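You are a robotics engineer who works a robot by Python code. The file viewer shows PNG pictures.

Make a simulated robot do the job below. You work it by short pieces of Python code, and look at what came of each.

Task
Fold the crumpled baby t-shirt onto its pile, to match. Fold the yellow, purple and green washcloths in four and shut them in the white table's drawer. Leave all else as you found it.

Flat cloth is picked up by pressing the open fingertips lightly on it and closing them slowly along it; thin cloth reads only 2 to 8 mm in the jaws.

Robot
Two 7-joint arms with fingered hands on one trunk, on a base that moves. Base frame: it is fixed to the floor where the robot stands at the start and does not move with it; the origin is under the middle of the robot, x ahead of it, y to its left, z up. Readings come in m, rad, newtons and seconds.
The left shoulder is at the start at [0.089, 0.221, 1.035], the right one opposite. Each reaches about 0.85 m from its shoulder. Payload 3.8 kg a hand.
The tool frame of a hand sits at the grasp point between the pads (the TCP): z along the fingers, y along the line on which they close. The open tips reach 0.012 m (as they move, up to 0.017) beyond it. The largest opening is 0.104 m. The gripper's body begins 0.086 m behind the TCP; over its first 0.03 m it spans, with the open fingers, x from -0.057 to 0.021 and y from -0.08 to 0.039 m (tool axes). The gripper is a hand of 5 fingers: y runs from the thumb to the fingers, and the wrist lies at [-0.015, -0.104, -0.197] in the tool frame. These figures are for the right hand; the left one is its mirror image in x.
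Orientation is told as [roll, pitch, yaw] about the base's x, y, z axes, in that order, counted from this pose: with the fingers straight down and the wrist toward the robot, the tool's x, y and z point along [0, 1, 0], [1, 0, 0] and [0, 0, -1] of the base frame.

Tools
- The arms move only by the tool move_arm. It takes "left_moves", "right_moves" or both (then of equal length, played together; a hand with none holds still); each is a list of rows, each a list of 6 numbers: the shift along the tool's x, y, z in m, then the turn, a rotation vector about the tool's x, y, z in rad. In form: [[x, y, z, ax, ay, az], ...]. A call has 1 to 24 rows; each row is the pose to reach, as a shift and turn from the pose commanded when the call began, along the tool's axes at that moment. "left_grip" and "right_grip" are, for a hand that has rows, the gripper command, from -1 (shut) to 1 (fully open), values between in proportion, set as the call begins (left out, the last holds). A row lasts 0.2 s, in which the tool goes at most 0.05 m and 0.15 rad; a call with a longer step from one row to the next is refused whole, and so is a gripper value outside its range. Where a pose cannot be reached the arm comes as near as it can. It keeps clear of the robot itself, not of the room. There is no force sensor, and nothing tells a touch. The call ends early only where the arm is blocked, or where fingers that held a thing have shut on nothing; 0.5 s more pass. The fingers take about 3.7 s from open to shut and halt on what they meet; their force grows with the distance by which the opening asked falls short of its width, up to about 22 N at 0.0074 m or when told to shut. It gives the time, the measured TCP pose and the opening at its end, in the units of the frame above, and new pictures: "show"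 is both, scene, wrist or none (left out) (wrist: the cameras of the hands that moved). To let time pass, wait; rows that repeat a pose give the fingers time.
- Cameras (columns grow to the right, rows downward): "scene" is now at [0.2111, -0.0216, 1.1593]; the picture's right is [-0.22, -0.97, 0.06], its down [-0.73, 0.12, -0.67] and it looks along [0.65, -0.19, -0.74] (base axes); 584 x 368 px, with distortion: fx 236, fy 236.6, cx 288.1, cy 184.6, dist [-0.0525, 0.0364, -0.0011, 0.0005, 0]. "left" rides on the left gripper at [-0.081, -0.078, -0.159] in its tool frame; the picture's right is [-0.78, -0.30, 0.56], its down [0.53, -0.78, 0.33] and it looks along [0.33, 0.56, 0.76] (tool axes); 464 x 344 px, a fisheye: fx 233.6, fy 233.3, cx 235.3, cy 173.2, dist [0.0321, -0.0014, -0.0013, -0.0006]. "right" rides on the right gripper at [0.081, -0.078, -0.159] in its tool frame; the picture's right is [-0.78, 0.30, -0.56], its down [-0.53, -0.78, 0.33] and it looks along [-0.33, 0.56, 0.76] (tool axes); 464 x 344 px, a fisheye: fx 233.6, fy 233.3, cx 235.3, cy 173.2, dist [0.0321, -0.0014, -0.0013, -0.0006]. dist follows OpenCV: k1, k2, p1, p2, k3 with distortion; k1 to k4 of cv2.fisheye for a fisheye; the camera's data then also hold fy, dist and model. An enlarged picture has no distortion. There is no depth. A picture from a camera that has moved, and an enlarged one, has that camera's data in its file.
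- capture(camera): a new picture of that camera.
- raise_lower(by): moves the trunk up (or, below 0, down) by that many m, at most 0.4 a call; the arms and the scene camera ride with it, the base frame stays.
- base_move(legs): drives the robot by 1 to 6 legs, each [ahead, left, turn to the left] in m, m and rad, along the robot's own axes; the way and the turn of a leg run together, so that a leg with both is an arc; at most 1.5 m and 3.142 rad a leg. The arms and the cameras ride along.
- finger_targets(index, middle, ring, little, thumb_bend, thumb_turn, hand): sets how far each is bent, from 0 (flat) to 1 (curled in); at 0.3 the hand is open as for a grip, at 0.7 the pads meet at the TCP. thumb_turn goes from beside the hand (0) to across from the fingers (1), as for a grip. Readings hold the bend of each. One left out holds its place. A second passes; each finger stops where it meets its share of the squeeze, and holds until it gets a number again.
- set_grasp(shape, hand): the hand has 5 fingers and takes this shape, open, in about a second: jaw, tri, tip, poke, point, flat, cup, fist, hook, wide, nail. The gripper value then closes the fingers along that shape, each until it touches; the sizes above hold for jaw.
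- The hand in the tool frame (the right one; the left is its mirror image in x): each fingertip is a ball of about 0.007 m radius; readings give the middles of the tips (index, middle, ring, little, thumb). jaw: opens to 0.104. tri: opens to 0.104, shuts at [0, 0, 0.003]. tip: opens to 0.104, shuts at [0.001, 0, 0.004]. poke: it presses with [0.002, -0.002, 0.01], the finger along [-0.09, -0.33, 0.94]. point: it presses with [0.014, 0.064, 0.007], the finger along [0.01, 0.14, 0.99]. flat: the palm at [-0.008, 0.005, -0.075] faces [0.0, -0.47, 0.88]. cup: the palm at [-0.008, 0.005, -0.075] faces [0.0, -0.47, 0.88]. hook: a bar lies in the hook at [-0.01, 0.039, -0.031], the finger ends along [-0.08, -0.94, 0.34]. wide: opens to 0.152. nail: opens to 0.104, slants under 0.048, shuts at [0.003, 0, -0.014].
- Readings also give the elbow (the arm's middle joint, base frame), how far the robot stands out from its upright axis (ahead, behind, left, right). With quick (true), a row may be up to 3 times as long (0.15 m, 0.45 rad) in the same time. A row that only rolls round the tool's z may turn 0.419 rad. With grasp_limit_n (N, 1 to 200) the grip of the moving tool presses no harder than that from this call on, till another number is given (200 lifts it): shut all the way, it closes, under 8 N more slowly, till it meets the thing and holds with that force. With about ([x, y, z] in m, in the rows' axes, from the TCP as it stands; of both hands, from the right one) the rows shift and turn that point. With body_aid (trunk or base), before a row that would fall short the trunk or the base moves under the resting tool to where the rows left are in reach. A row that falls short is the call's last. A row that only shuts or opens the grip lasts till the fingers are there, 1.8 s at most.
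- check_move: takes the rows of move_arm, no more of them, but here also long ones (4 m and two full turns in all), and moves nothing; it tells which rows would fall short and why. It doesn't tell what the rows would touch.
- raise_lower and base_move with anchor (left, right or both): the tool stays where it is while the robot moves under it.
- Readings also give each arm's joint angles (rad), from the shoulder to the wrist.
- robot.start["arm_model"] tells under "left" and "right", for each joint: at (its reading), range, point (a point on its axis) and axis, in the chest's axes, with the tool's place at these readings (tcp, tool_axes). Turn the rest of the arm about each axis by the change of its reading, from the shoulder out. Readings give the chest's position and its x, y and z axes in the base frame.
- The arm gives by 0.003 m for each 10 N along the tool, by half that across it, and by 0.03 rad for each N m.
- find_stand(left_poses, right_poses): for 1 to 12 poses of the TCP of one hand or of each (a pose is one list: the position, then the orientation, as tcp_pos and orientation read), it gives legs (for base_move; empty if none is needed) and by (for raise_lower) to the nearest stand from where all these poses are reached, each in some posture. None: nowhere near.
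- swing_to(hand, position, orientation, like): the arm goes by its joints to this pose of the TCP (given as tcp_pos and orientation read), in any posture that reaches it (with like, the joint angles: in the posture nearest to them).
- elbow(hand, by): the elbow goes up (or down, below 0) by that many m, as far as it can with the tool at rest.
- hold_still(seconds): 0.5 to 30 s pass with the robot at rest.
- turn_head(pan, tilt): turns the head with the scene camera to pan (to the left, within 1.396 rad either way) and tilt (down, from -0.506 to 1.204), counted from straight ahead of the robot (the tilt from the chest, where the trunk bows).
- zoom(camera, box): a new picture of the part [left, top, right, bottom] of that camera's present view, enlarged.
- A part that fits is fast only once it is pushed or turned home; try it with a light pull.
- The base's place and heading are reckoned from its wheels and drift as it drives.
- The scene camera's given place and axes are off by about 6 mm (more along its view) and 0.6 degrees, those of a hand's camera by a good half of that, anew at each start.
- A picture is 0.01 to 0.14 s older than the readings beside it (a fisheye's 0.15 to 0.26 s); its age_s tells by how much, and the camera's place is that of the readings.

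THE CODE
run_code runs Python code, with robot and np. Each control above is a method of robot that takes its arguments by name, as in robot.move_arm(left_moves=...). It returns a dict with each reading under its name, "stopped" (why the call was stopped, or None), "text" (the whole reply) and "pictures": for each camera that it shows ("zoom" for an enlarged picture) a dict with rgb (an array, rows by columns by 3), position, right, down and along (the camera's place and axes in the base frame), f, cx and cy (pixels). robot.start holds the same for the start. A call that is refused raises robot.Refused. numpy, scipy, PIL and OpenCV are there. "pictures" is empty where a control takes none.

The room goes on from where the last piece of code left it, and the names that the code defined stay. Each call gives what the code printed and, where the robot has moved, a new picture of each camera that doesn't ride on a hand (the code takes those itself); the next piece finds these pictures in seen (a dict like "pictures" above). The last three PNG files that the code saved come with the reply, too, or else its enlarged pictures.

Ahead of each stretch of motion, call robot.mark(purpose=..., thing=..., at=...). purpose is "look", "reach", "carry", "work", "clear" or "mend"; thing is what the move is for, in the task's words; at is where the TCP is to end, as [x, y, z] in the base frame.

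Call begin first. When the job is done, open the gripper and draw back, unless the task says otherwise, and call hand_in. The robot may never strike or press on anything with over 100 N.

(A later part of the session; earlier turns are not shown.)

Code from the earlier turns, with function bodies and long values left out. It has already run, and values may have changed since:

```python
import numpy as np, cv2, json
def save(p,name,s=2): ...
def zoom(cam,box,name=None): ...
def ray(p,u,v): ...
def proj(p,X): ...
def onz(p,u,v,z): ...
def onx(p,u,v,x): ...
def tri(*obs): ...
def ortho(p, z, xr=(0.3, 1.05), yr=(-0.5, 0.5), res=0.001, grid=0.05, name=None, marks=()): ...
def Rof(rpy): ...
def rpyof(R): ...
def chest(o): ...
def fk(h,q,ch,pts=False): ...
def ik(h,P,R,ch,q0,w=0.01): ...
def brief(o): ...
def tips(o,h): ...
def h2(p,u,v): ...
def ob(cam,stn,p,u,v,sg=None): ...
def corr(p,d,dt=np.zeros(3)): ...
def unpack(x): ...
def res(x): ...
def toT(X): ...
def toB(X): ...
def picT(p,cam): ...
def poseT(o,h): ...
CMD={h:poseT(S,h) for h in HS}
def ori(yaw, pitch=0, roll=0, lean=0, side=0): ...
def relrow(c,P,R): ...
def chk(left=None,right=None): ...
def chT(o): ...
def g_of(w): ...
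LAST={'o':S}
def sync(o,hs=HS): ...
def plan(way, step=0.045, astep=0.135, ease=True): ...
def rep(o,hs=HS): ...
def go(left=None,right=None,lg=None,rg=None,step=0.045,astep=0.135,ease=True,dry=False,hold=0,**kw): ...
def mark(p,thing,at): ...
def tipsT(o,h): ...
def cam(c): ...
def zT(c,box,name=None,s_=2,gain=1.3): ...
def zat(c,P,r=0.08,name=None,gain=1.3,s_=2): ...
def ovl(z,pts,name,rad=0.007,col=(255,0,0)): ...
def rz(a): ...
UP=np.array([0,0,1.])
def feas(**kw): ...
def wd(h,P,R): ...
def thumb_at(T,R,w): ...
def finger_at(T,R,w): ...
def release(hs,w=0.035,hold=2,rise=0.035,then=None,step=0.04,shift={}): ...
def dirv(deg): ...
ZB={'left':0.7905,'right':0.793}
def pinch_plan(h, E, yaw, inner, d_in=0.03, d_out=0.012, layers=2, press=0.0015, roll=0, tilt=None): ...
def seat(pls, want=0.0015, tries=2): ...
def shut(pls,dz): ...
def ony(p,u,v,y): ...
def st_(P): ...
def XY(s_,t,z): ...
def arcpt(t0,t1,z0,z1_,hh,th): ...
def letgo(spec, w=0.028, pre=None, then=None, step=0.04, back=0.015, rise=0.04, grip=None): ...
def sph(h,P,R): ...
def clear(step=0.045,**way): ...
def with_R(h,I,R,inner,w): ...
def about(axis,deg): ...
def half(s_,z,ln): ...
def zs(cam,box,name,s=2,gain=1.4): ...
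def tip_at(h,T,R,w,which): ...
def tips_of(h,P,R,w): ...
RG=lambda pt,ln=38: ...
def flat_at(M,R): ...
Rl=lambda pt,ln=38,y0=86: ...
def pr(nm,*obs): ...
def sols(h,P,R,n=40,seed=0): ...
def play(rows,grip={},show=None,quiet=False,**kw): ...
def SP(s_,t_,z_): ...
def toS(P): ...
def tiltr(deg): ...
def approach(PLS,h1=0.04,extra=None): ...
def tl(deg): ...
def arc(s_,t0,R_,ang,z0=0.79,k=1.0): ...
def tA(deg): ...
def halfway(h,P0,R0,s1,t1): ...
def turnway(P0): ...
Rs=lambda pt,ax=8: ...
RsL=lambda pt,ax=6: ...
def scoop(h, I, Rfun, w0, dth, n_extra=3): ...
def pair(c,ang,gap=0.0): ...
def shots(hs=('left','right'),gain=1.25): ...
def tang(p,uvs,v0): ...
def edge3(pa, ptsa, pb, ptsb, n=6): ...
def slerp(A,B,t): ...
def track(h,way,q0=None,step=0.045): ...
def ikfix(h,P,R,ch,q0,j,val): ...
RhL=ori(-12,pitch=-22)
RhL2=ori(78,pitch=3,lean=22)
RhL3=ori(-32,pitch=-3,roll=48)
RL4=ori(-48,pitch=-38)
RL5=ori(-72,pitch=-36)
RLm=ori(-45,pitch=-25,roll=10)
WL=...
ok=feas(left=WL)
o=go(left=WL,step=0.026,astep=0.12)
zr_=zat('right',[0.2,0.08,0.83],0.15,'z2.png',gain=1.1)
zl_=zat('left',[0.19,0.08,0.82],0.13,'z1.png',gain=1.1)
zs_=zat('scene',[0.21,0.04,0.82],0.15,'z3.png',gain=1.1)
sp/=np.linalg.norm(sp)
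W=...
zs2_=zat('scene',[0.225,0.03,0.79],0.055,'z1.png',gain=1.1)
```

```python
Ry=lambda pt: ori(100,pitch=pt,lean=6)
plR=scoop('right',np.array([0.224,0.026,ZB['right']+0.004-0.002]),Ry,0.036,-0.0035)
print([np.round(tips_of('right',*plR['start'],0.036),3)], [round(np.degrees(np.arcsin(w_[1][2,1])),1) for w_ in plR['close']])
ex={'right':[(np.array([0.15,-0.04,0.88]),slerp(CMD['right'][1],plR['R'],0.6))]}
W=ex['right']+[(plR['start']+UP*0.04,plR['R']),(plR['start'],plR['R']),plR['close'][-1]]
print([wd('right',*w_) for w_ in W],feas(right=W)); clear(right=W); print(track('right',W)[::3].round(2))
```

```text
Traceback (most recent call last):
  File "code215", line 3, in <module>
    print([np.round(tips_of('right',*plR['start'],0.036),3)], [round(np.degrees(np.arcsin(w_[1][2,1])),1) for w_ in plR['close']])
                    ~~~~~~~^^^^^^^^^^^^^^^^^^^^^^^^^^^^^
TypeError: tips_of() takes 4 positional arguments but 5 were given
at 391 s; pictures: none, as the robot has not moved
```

```python
print(np.round(tips_of('right',plR['start'],plR['R'],0.036),3), [round(np.degrees(np.arcsin(w_[1][2,1])),1) for w_ in plR['close']])
ex={'right':[(np.array([0.15,-0.04,0.88]),slerp(CMD['right'][1],plR['R'],0.6))]}
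W=ex['right']+[(plR['start']+UP*0.04,plR['R']),(plR['start'],plR['R']),plR['close'][-1]]
print([wd('right',*w_) for w_ in W],feas(right=W)); clear(right=W); print(track('right',W)[::3].round(2))
```

```text
[[ 0.224  0.026  0.793]
 [ 0.241  0.029  0.795]
 [ 0.239 -0.023  0.79 ]] [np.float64(6.5), np.float64(7.4), np.float64(8.6), np.float64(10.3), np.float64(12.8), np.float64(16.9), np.float64(17.3), np.float64(17.3), np.float64(17.3)]
[0.424, 0.584, 0.604, 0.623] True
hands 0.048 11 [0, 1] rail/cloths (0.057, 0, 1) table (0.024, 14, 15) rows 15
[[ 0.21  0.9  -1.19  2.22  2.58  0.92 -1.79  0.    0.  ]
 [ 0.83  1.   -1.66  2.12  2.84  0.61 -1.85  0.    0.  ]
 [ 1.43  0.78 -2.2   1.88  2.84  0.22 -1.66  0.    0.  ]
 [ 1.45  0.47 -2.19  1.39  2.82 -0.31 -1.7   0.    0.  ]
 [ 1.19  0.14 -2.11  0.67  2.82 -0.78 -1.95  0.    0.  ]]
at 391 s; pictures: scene
```

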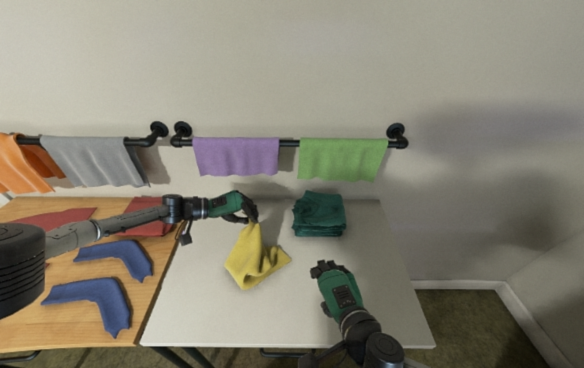

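```python
Ry=lambda pt: ori(97,pitch=pt,lean=18)
plR=scoop('right',np.array([0.224,0.026,ZB['right']+0.004-0.002]),Ry,0.036,-0.0038)
print(np.round(tips_of('right',plR['start'],plR['R'],0.036),3))
ex={'right':[(np.array([0.16,-0.04,0.88]),slerp(CMD['right'][1],plR['R'],0.65))]}
W=ex['right']+[(plR['start']+UP*0.04,plR['R']),(plR['start'],plR['R']),plR['close'][-1]]
print([wd('right',*w_) for w_ in W],feas(right=W))
mark('reach','yellow washcloth',plR['start'])
o=approach({'right':plR},0.04,ex)
dz=seat({'right':plR},0.002)
print(LAST['o']['right_joint angles'],tipsT(LAST['o'],'right')[[0,1,4]].round(3))
zr2_=zat('right',[0.228,0.005,0.79],0.05,'z2.png',gain=1.2)
zs2_=zat('scene',[0.225,0.02,0.79],0.06,'z1.png',gain=1.2)
```

```text
[[ 0.224  0.026  0.793]
 [ 0.24   0.028  0.798]
 [ 0.238 -0.023  0.789]]
[0.423, 0.55, 0.572, 0.601] True
hands 0.058 11 [0, 1] rail/cloths (0.057, 0, 1) table (0.045, 12, 15) rows 13
t 394.1 rows 14 q2 [[1.087, 0.372]]
  right T [0.2309 0.0001 0.798 ] rpy [-17.8  -7.   99.9] err mm [-1.9 -1.   2.7] deg 0.5 open 0.0377
touch mm {'right': np.float64(2.7)} shift {'right': np.float64(0.7)}
[1.087, 0.372, -1.815, 1.026, 2.416, -0.508, -1.894] [[ 0.222  0.025  0.796]
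 [ 0.238  0.026  0.8  ]
 [ 0.236 -0.026  0.793]]
at 394 s; pictures: scene, z2.png, z1.png
```

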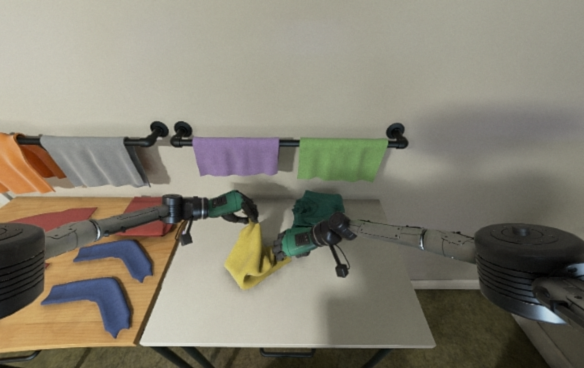

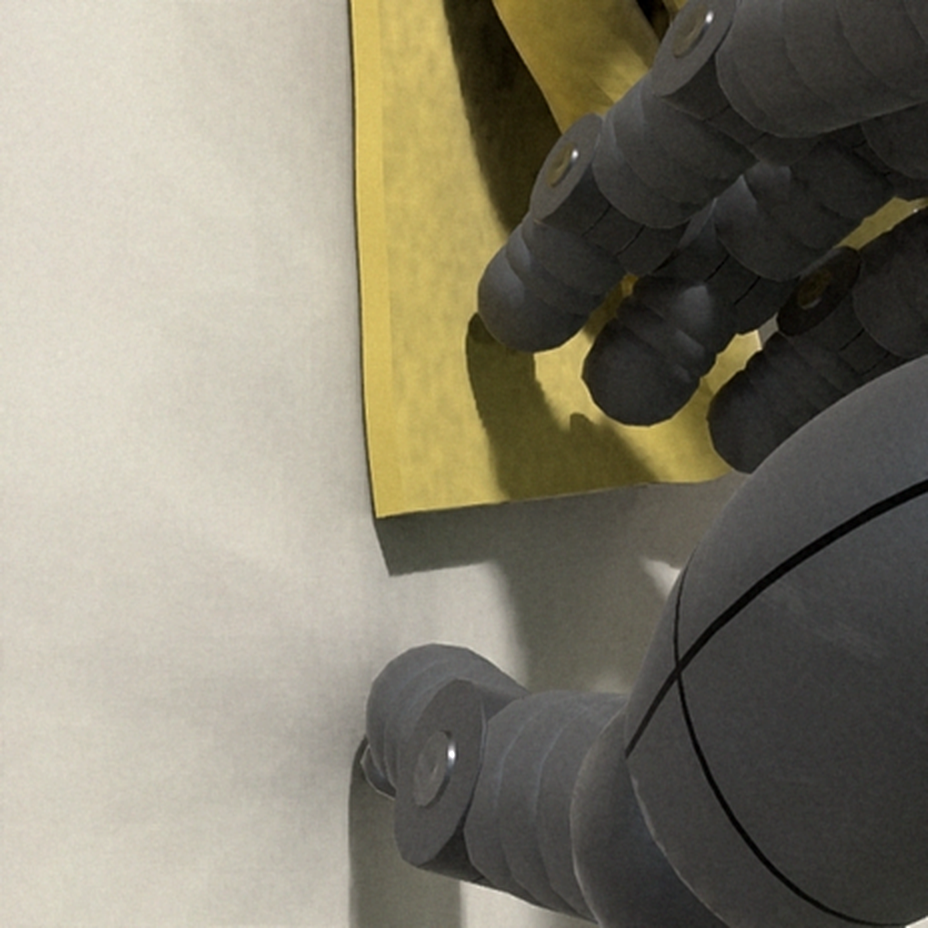

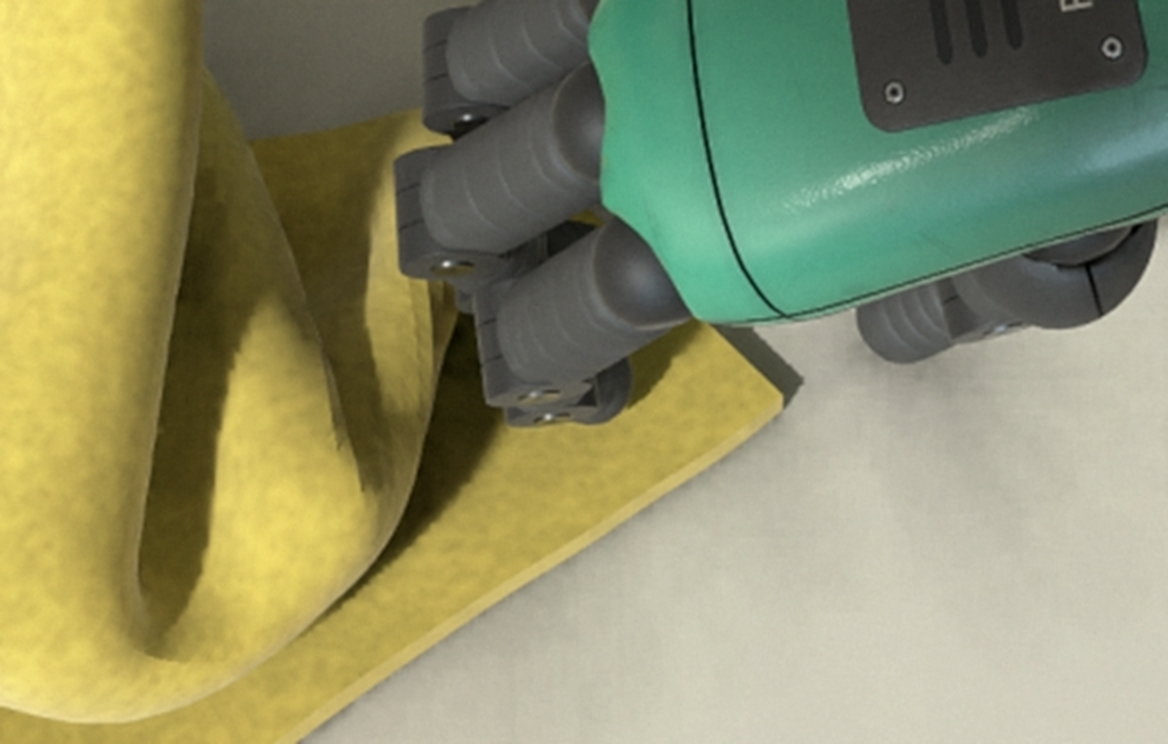

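```python
o=shut({'right':plR},{'right':0.0})
zr2_=zat('right',[0.228,0.015,0.795],0.045,'z2.png',gain=1.3)
zs2_=zat('scene',[0.225,0.02,0.79],0.06,'z1.png',gain=1.2)
```

```text
t 396.4 rows 9 q2 [[0.86, 0.274]]
  right T [0.2298 0.0164 0.7974] rpy [-19.5 -20.5 104.7] err mm [-0.9 -1.   2. ] deg 0.4 open 0.0
right [ 0.0064  0.0015  0.0039 -0.0109  0.0026  0.0054 -0.002  -0.004   0.0034]
at 396 s; pictures: scene, z2.png, z1.png
```

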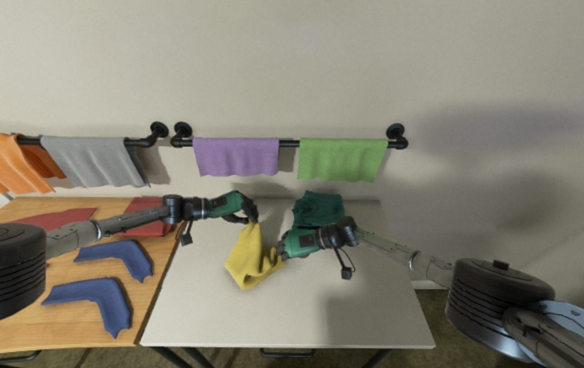

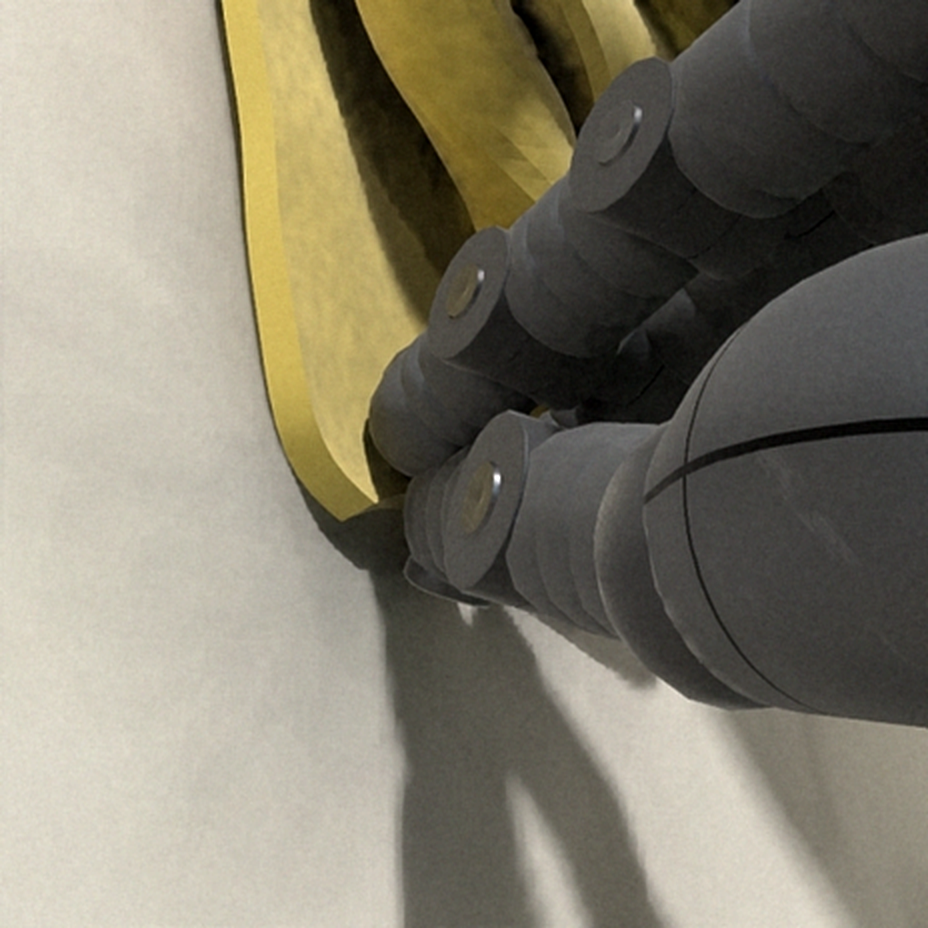

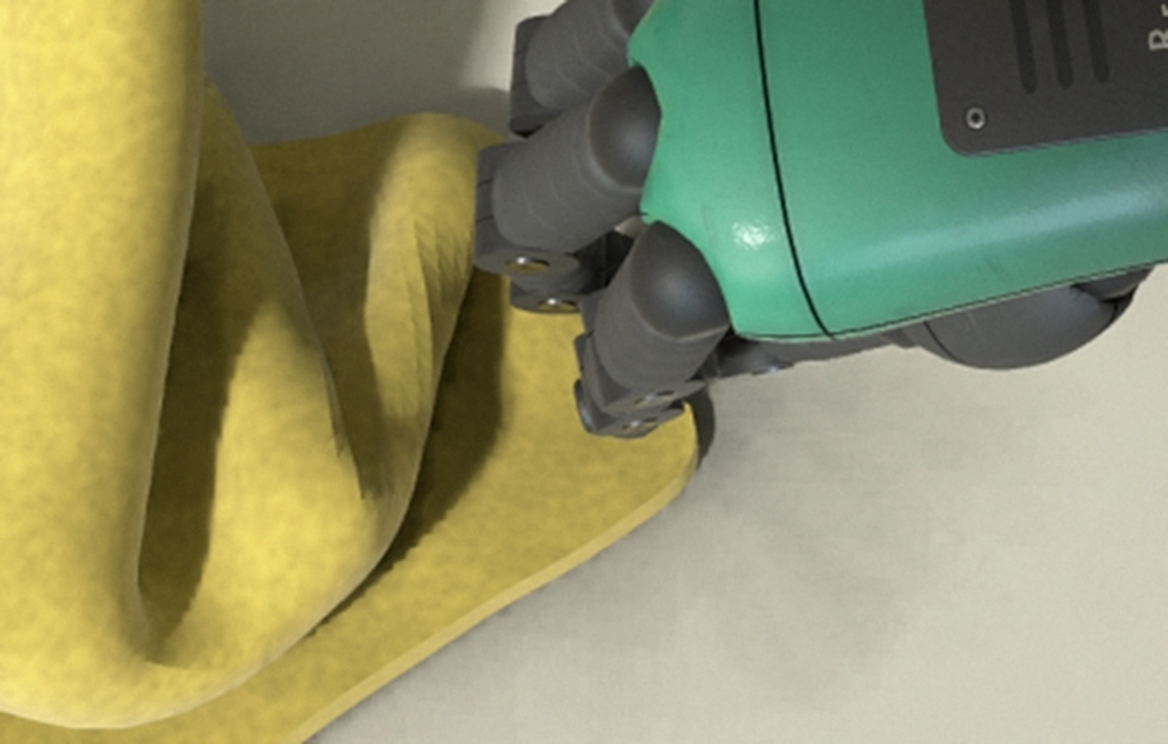

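```python
mark('carry','yellow washcloth',[0.22,-0.02,0.83])
P,R=CMD['right']
o=play({'right':[(P+np.array([0,0,0.006]),R),(P+np.array([-0.002,-0.003,0.018]),R),(P+np.array([-0.005,-0.008,0.03]),R)]})
print(np.array(o['right_fingertips'])[[0,1,4]])
zr2_=zat('right',CMD['right'][0],0.045,'z2.png',gain=1.3)
zl2_=zat('left',CMD['right'][0],0.045,'z1.png',gain=1.3)
```

```text
t 397.6 rows 3 q2 [[0.885, 0.401]]
  right T [0.2247 0.0087 0.8254] rpy [-19.4 -20.5 104.7] err mm [-1.  -0.7  0. ] deg 0.4 open 0.0
[[ 0.0058  0.0021  0.0035]
 [-0.013   0.0028  0.0052]
 [-0.0027  0.0022  0.0008]]
at 398 s; pictures: scene, z2.png, z1.png
```

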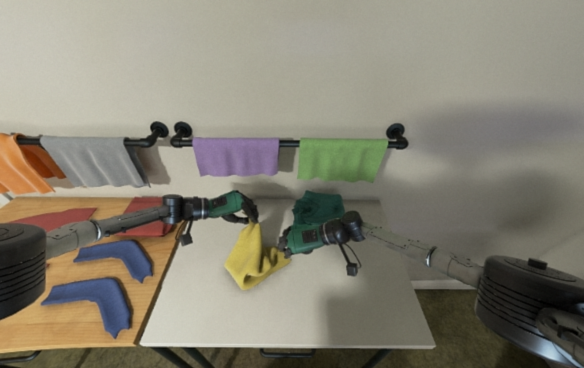

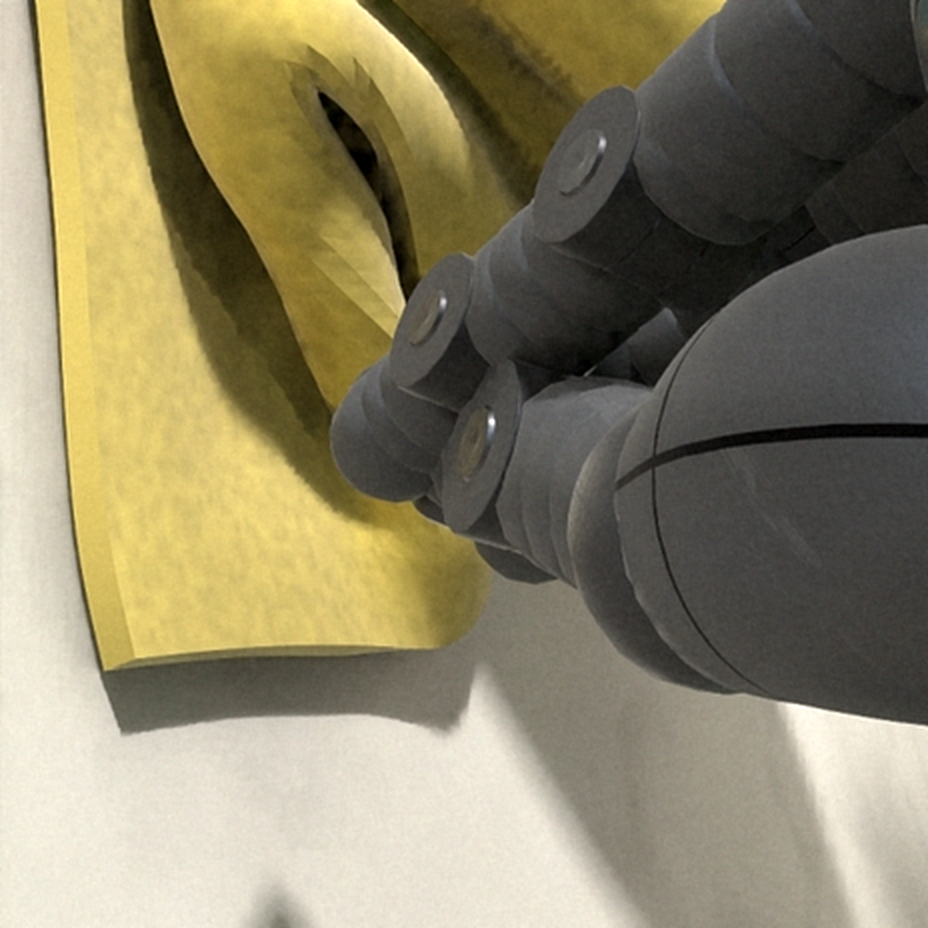

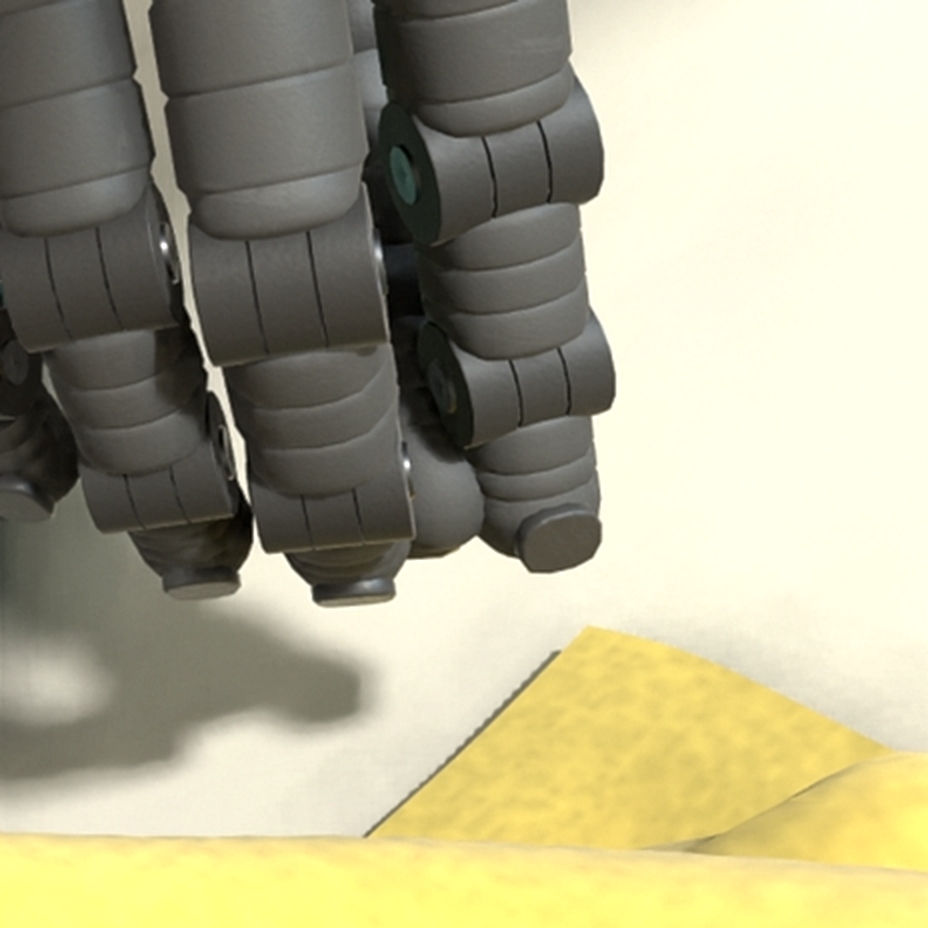

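```python
print(onz(zr2_,133,660,0.787).round(3),onz(zl2_,588,627,0.787).round(3)); pr('Cr',(zr2_,133,660),(zl2_,588,627))
print('far edge',[onz(zr2_,u,v,0.787).round(3) for u,v in ((270,645),(400,648))],'near edge',[onz(zr2_,u,v,0.787).round(3) for u,v in ((105,500),(88,300),(65,50))])
print('fold shadow',[onz(zr2_,u,v,0.787).round(3) for u,v in ((400,520),(330,420),(240,215))])
```

```text
[ 0.225 -0.005  0.787] [ 0.224 -0.004  0.787]
Cr [ 0.224 -0.005  0.786] [0.6 0.6]
far edge [array([0.242, 0.012, 0.787]), array([0.263, 0.03 , 0.787])] near edge [array([0.213, 0.007, 0.787]), array([0.2  , 0.027, 0.787]), array([0.181, 0.055, 0.787])]
fold shadow [array([0.257, 0.048, 0.787]), array([0.24 , 0.05 , 0.787]), array([0.214, 0.064, 0.787])]
at 398 s; pictures: none, as the robot has not moved
```

```python
mark('mend','yellow washcloth',[0.23,0.01,0.797])
plR=scoop('right',np.array([0.223,0.037,0.7925]),Ry,0.042,-0.001)
print(np.round(tips_of('right',plR['start'],plR['R'],0.042),3),wd('right',*plR['close'][-1]))
P,R=CMD['right']; S=plR['start']
rows=[(P+(S+UP*0.022-P)*f_,slerp(R,plR['R'],f_)) for f_ in (0.2,0.4,0.6,0.8,1.0)]+[(S+UP*z,plR['R']) for z in (0.016,0.010,0.004,0.0)]
t=chk(right=rows+plR['close'][::3]); assert t.startswith('every row'),t
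o=play({'right':rows},{'right':0.042})
dz=seat({'right':plR},0.0025)
print(tipsT(LAST['o'],'right')[[0,1,4]].round(4), np.array(LAST['o']['right_fingertips'])[[0,1,4]])
zr2_=zat('right',[0.228,0.01,0.79],0.05,'z2.png',gain=1.2)
```

```text
[[ 0.223  0.037  0.792]
 [ 0.239  0.039  0.798]
 [ 0.237 -0.019  0.792]] 0.584
t 400.4 rows 9 q2 [[1.04, 0.365]]
  right T [0.2306 0.0085 0.7976] rpy [-18.1  -3.8  98.9] err mm [-1.2 -0.7  1.4] deg 0.4 open 0.0419
touch mm {'right': np.float64(1.4)} shift {'right': np.float64(-1.1)}
[[ 0.2214  0.0361  0.7936]
 [ 0.2375  0.0375  0.7988]
 [ 0.2369 -0.0195  0.7934]] [[ 0.0064  0.0284  0.0041]
 [-0.0106  0.0276  0.0041]
 [-0.0011 -0.0288  0.0028]]
at 400 s; pictures: scene, z2.png
```

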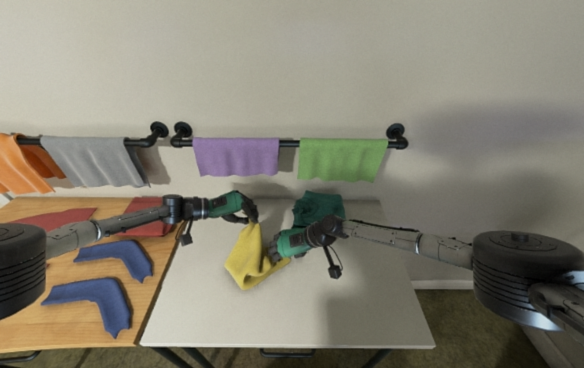

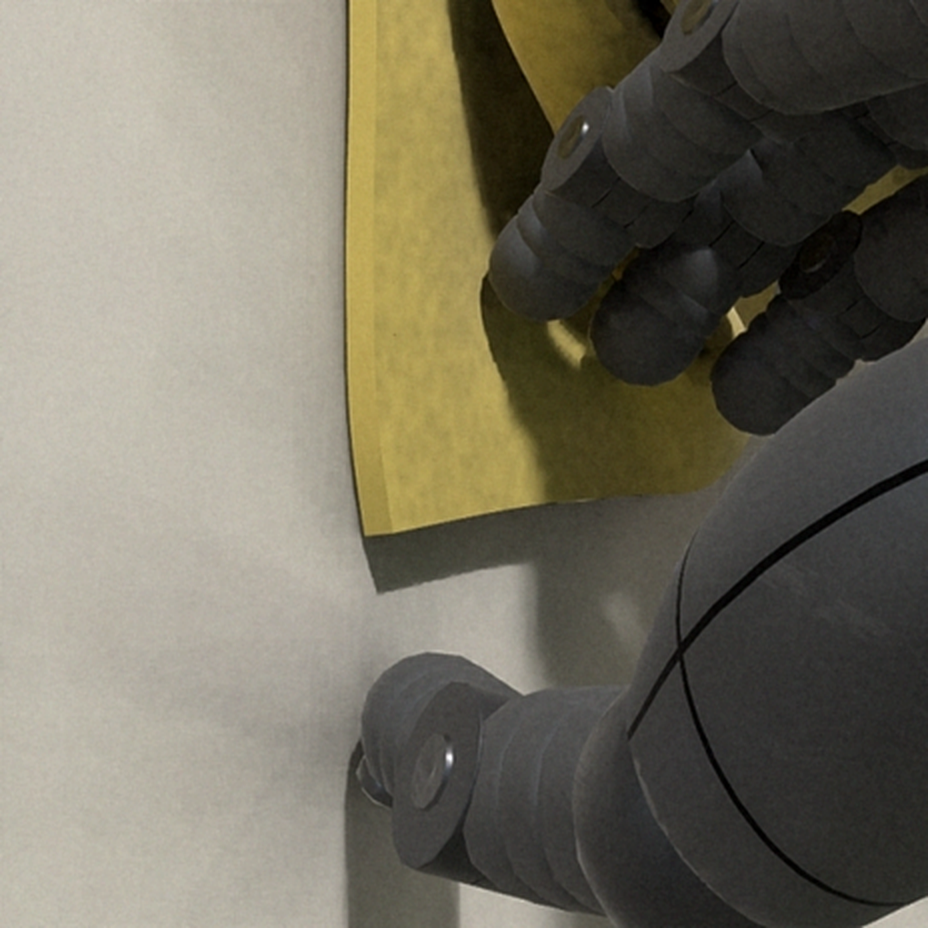

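```python
pl2=scoop('right',np.array([0.223,0.038,0.7912]),Ry,0.042,0.0)
o=shut({'right':pl2},{'right':0.0})
zr2_=zat('right',[0.228,0.025,0.795],0.045,'z2.png',gain=1.4)
zs2_=zat('scene',[0.225,0.025,0.79],0.06,'z1.png',gain=1.2)
```

```text
t 403.0 rows 10 q2 [[0.948, 0.318]]
  right T [0.2279 0.0306 0.7975] rpy [-18.2  -9.5 100.8] err mm [-1.2  1.   2.1] deg 0.4 open 0.0
right [ 0.0061 -0.0019  0.0026 -0.0134  0.002   0.0039 -0.0022 -0.002   0.0008]
at 403 s; pictures: scene, z2.png, z1.png
```

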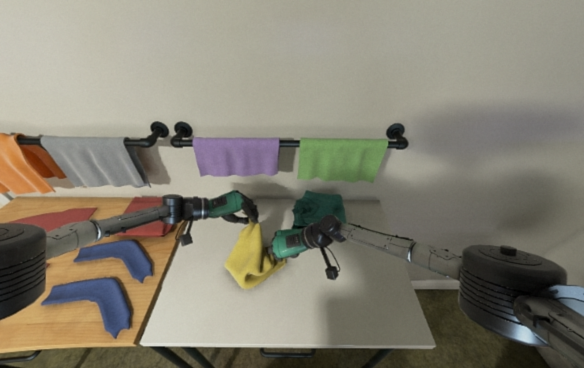

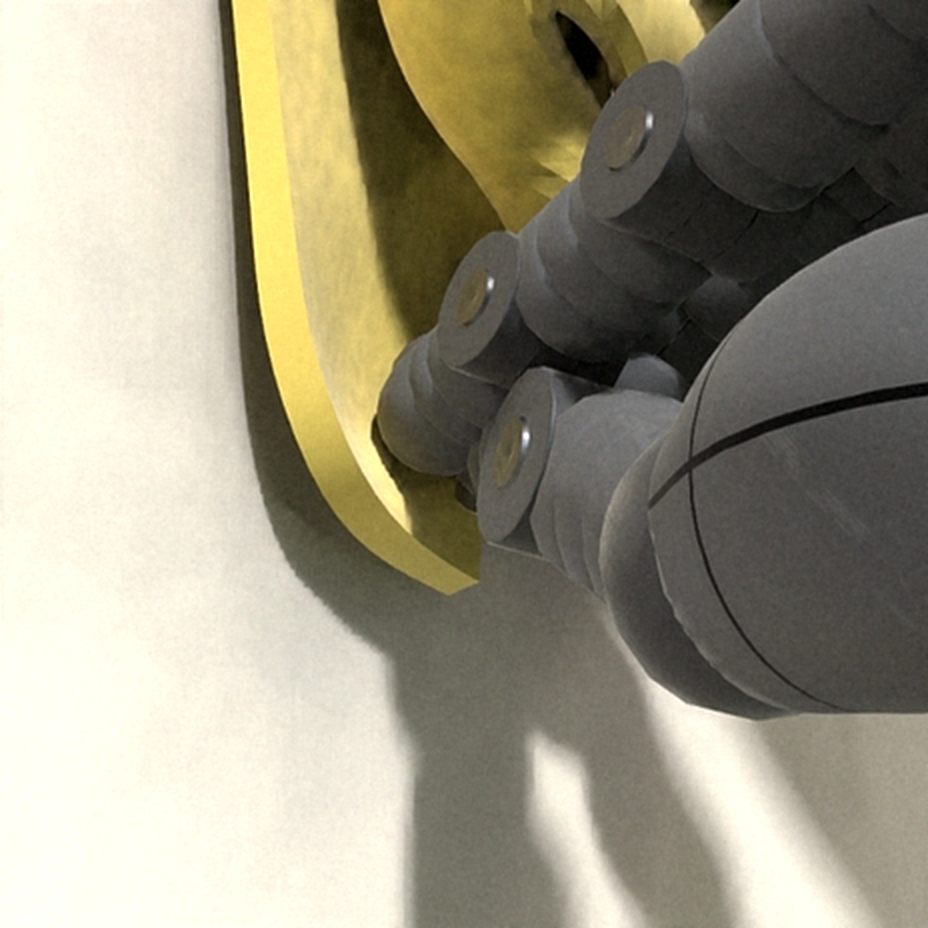

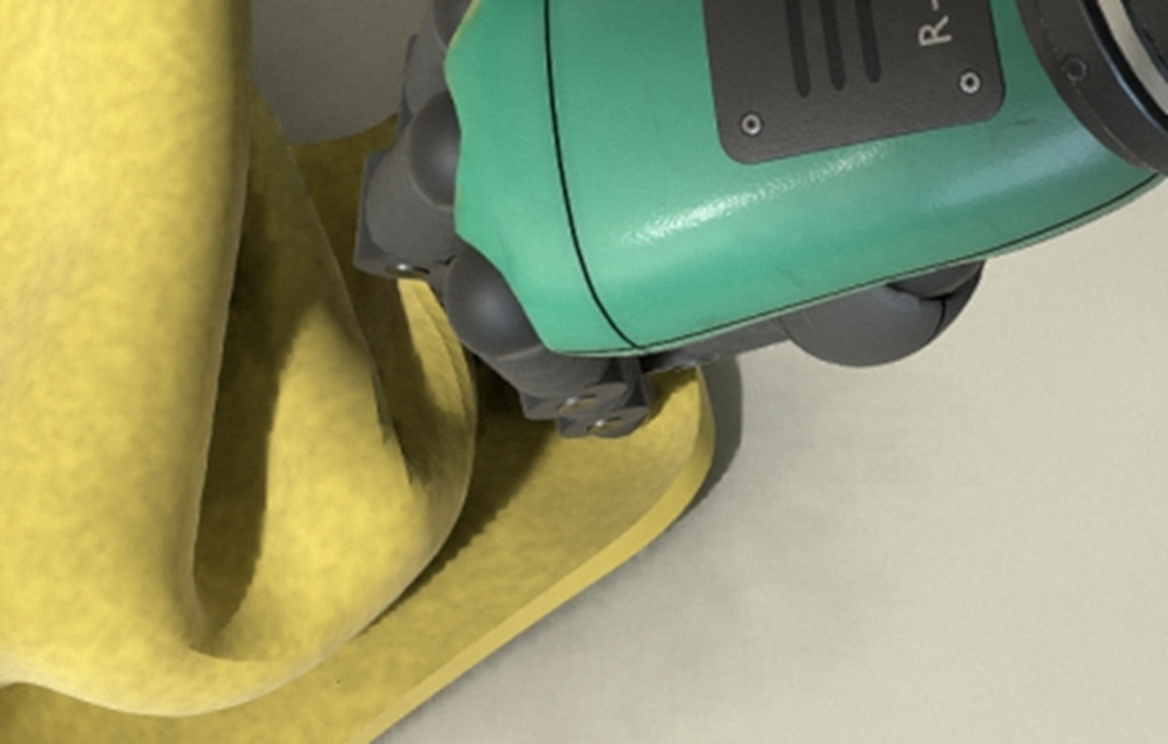

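```python
zl2_=zat('left',[0.228,0.02,0.795],0.04,'z1.png',gain=1.3)
pr('corner top',(zr2_,479,581),(zs2_,697,368))
edge3(zr2_,[(450,595),(400,570),(345,525),(300,450),(270,350),(245,200)],zs2_,[(703,368),(712,420),(710,470),(690,508),(640,550),(560,602),(460,675),(370,742)])
print(tipsT(LAST['o'],'right').round(4))
```

```text
corner top [0.227 0.009 0.798] [3.6 3.6]
   [0.228 0.009 0.795] [2.9 2.9]
   [0.228 0.01  0.791] [0.3 0.3]
   [0.22  0.008 0.791] [0. 0.]
   [0.209 0.008 0.793] [0. 0.]
   [0.201 0.013 0.794] [0. 0.]
   [0.192 0.025 0.792] [0. 0.]
[[0.2232 0.0285 0.7929]
 [0.2412 0.0351 0.7983]
 [0.2545 0.0346 0.8054]
 [0.2658 0.0355 0.8224]
 [0.2306 0.0291 0.7971]]
at 403 s; pictures: z1.png
```

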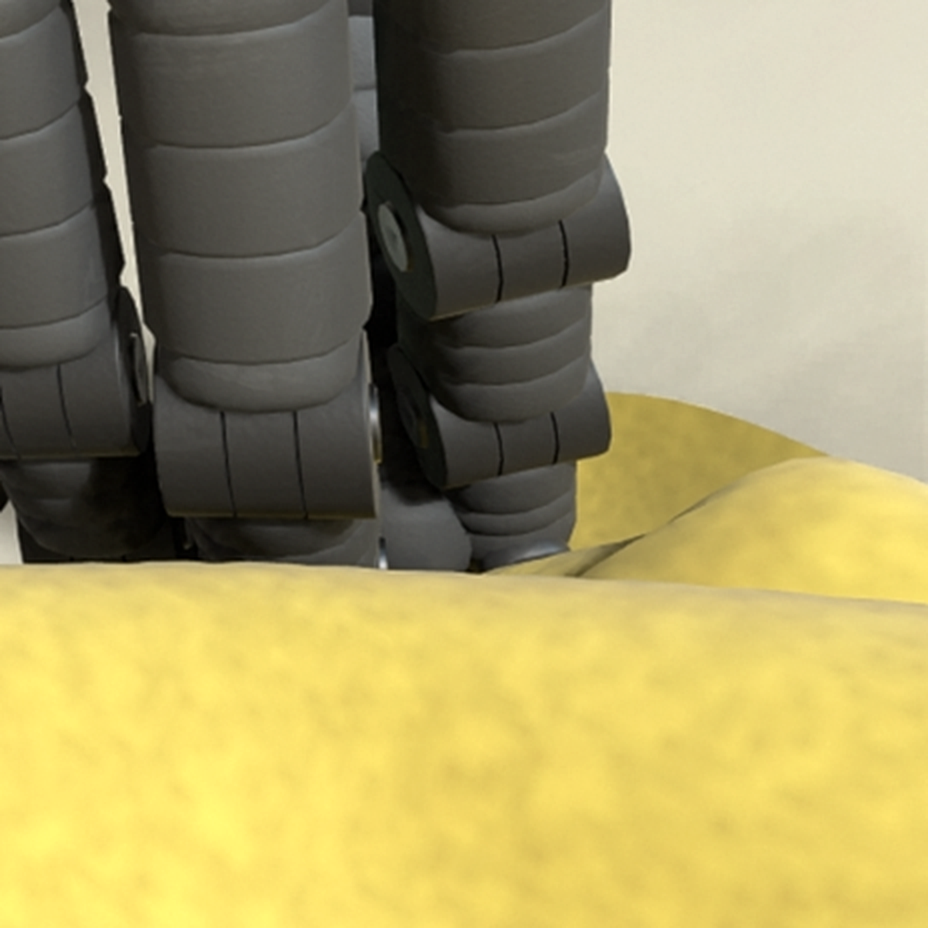

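```python
zl_=zat('left',[0.16,0.14,0.80],0.075,'z1.png',gain=1.0)
zs_=zat('scene',[0.17,0.12,0.80],0.075,'z2.png',gain=1.0)
zr_=zat('right',[0.15,0.13,0.80],0.07,'z3.png',gain=1.0)
```

```text
at 403 s; pictures: z1.png, z2.png, z3.png
```

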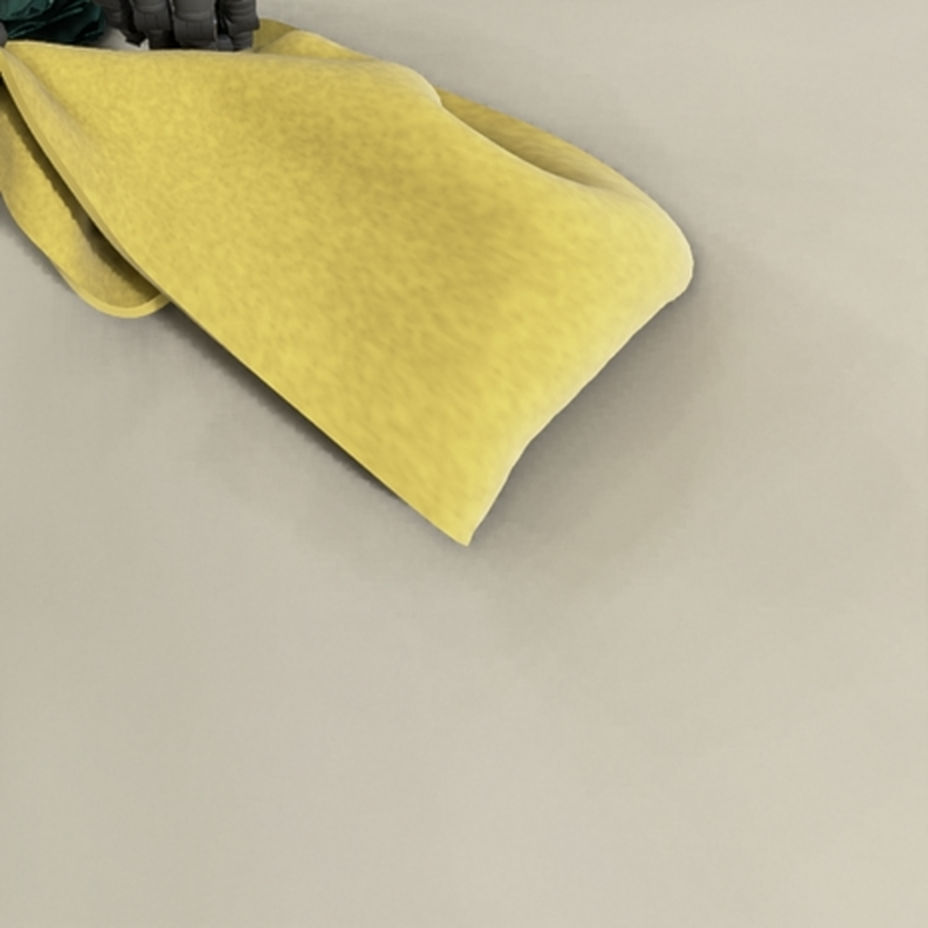

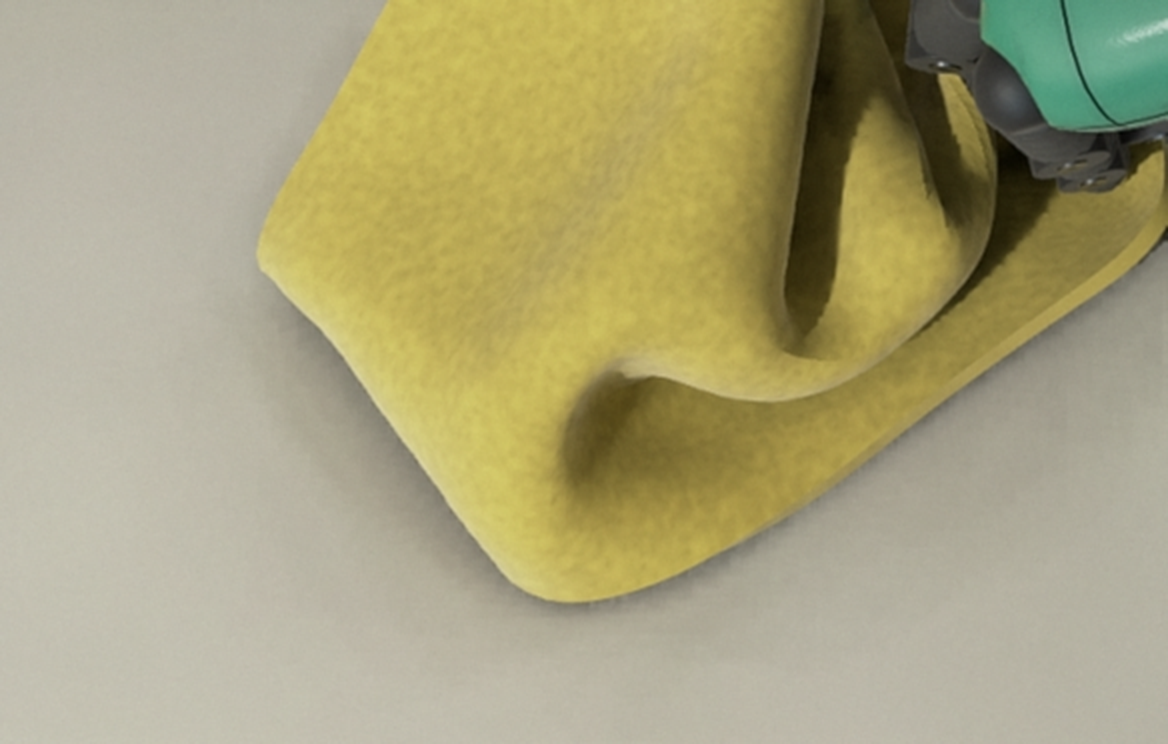

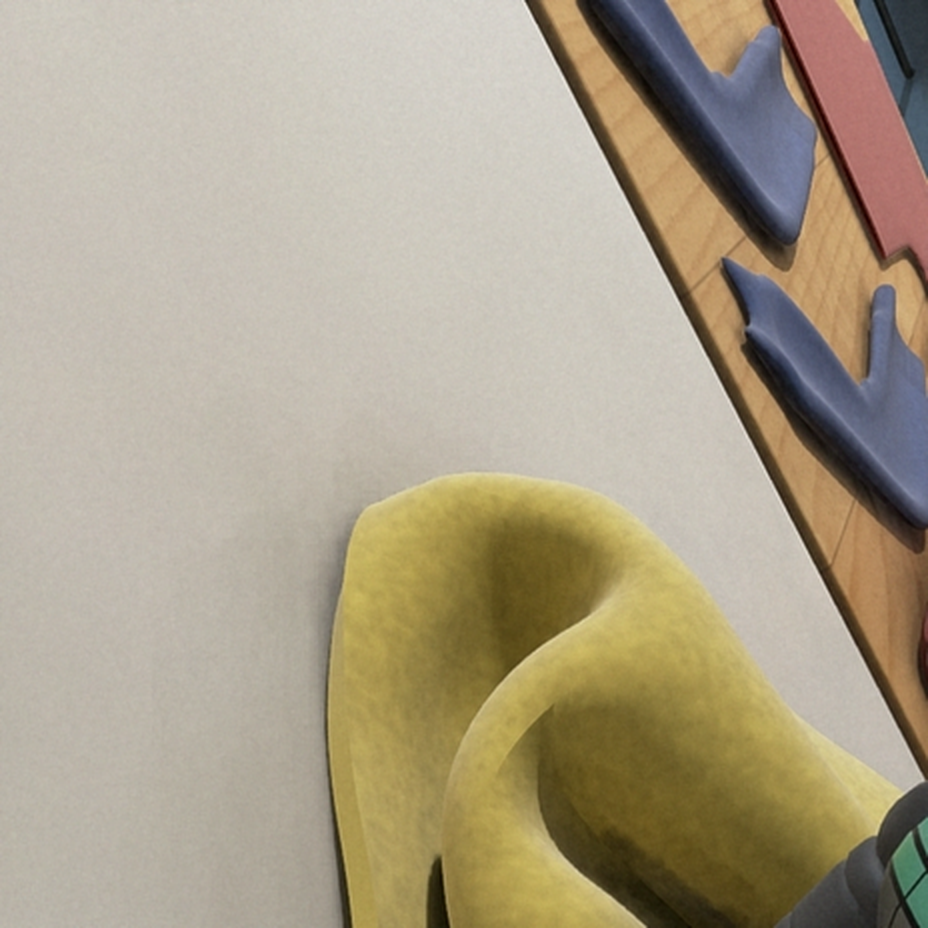

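```python
A_=pr('roll left end',(zl_,468,545),(zs_,260,262))
pr('roll near end',(zl_,690,275),(zs_,545,600),(zr_,357,520))
edge3(zs_,[(320,328),(380,410),(440,490)],zl_,[(468,545),(510,470),(550,420),(610,357),(665,305),(690,280)])
print('held edge'); edge3(zs_,[(275,200),(320,110),(370,25)],zl_,[(468,545),(400,490),(300,410),(175,300),(100,225),(40,140)])
for sh in (0.0,0.05,0.08):
    for yw in (-15,-25):
        R=ori(yw,pitch=-8); P=np.array([0.175,0.155-sh,0.797])
        W=[(np.array([0.17,0.05,0.87]),slerp(CMD['right'][1],R,0.6)),(P+UP*0.05,R),(P,R)]
        print(sh,yw,wd('right',P,R),feas(right=W),track('right',W)[-1].round(2)); 
        if sh==0: clear(right=W)
```

```text
roll left end [0.197 0.192 0.792] [1. 1.]
roll near end [0.137 0.13  0.778] [1.8 2.3 1.5]
   [0.202 0.186 0.758] [0.3 0.3]
   [0.17  0.164 0.786] [0. 0.]
   [0.156 0.15  0.784] [0. 0.]
held edge
   [0.206 0.188 0.803] [0. 0.]
   [0.22  0.18  0.813] [0.1 0.1]
   [0.234 0.171 0.822] [0. 0.]
["right hand would fall short: row 15 (row 15: the arm would meet the robot's body; short by 0.012 m and 0.122 rad; the last pose is in reach with the trunk moved by -0.05 m; with body_aid the robot looks for a place from which the rows are in reach)"]
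0.0 -15 0.593 False [ 0.44 -0.38 -1.02  0.82  2.51  1.21 -1.63  0.    0.  ]
hands 0.019 15 [5, 5] rail/cloths (0.057, 0, 1) table (0.031, 16, 9) rows 17
["right hand would fall short: row 16, 18, 19 (row 16: the arm would meet the robot's body; short by 0.016 m and 0.105 rad; the last pose is in reach with the trunk moved by -0.05 m; with body_aid the robot looks for a place from which the rows are in reach)"]
0.0 -25 0.611 False [ 0.62 -0.38 -1.31  0.73  2.84  1.35 -1.36  0.01  0.03]
hands 0.008 17 [5, 5] rail/cloths (0.057, 0, 1) table (0.031, 18, 9) rows 19
0.05 -15 0.561 True [ 0.15 -0.38 -0.65  1.1   2.19  1.08 -1.9   0.    0.  ]
0.05 -25 0.577 True [ 0.28 -0.38 -0.77  0.96  2.27  1.26 -1.66  0.    0.  ]
0.08 -15 0.543 True [ 0.06 -0.37 -0.55  1.22  2.15  1.02 -2.01  0.    0.  ]
0.08 -25 0.559 True [ 0.15 -0.38 -0.62  1.11  2.14  1.18 -1.79  0.    0.  ]
at 403 s; pictures: scene
```

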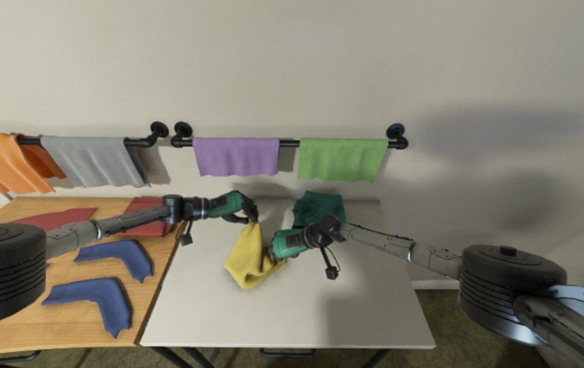

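```python
Lc=CMD['left']; Rc=CMD['right']
for d in ([-0.07,-0.16,0],[-0.08,-0.19,0]):
    d=np.array(d)
    Lw=(Lc[0]+d+UP*0.0,ori(-92,pitch=-34))
    for yw in (-15,-25):
        R=ori(yw,pitch=-8); P=np.array([0.187,0.172,0.797])+d
        Wr=[(Rc[0]+d,Rc[1]),(np.array([0.11,-0.10,0.87]),slerp(Rc[1],R,0.5)),(P+UP*0.05,R),(P,R)]
        Wl=[Lw]*4
        print(d,yw,wd('left',*Lw),wd('right',P,R),feas(left=Wl,right=Wr),track('right',Wr)[-1].round(2)); clear(left=Wl,right=Wr)
```

```text
[-0.07 -0.16  0.  ] -15 0.587 0.478 True [-0.08 -0.04 -0.74  1.59  2.35  1.16 -1.98  0.    0.  ]
hands 0.04 17 [7, 1] rail/cloths (0.066, 0, 1) table (0.03, 3, 15) rows 21
[-0.07 -0.16  0.  ] -25 0.587 0.492 True [ 0.08  0.02 -0.91  1.51  2.43  1.39 -1.71  0.    0.  ]
hands 0.038 21 [5, 5] rail/cloths (0.066, 0, 1) table (0.03, 4, 15) rows 23
[-0.08 -0.19  0.  ] -15 0.584 0.457 True [-0.11  0.07 -0.75  1.69  2.4   1.17 -1.97  0.    0.  ]
hands 0.038 17 [7, 1] rail/cloths (0.065, 0, 1) table (0.03, 4, 15) rows 22
[-0.08 -0.19  0.  ] -25 0.584 0.471 True [ 0.08  0.14 -0.95  1.62  2.5   1.42 -1.68  0.    0.  ]
hands 0.037 21 [5, 5] rail/cloths (0.065, 0, 1) table (0.03, 4, 15) rows 23
at 403 s; pictures: scene
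```

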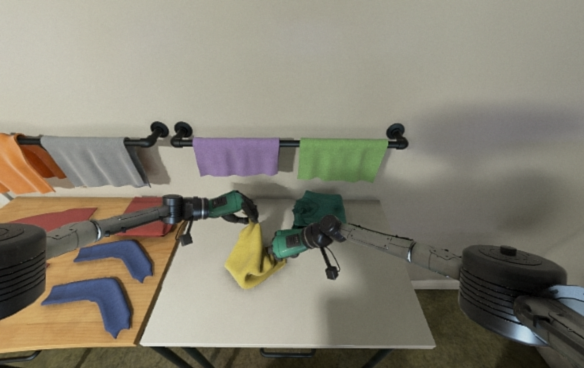

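```python
d=np.array([-0.07,-0.17,0.0]); RL6=ori(-88,pitch=-34)
mark('mend','yellow washcloth',Rc[0]+d)
o=go(left=[(Lc[0]+d,RL6)],right=[(Rc[0]+d,Rc[1])],step=0.02)
Rm=ori(5,pitch=-12)
Wr=[(Rc[0]+d+np.array([-0.005,-0.008,0.03]),Rc[1]),(np.array([0.11,-0.12,0.87]),slerp(Rc[1],Rm,0.5)),(np.array([0.09,-0.04,0.865]),Rm)]
assert feas(right=Wr); clear(right=Wr)
o=go(right=Wr,rg=0.045,step=0.035)
print(o['right_joint angles'])
zl_=zat('left',[0.11,0.0,0.80],0.08,'z1.png',gain=1.1)
zs_=zat('scene',[0.13,-0.04,0.80],0.11,'z2.png',gain=1.1)
zr_=zat('right',[0.12,0.0,0.80],0.08,'z3.png',gain=1.1)
```

```text
t 405.7 rows 11 q2 [[1.145, 0.356], [0.812, 0.853]]
  left T [ 0.2254 -0.0649  0.8956] rpy [  0.3 -33.9 -87.9] err mm [0.4 0.1 0.6] deg 0.3 open 0.0
  right T [ 0.1585 -0.1407  0.797 ] rpy [-18.1  -9.6 100.7] err mm [-0.6 -0.3  1.6] deg 0.3 open 0.0
hands 0.05 0 [0, 1] rail/cloths (0.109, 13, 4) table (0.051, 0, 15) rows 14
t 409.7 rows 14 q2 [[-0.272, 0.251]]
  right T [ 0.0884 -0.0409  0.865 ] rpy [ -0.3 -12.    5.3] err mm [-1.6 -0.9 -0. ] deg 0.4 open 0.0456
[-0.272, 0.251, -0.649, 2.079, -0.515, -1.007, 0.721]
at 410 s; pictures: scene, z1.png, z2.png, z3.png
```

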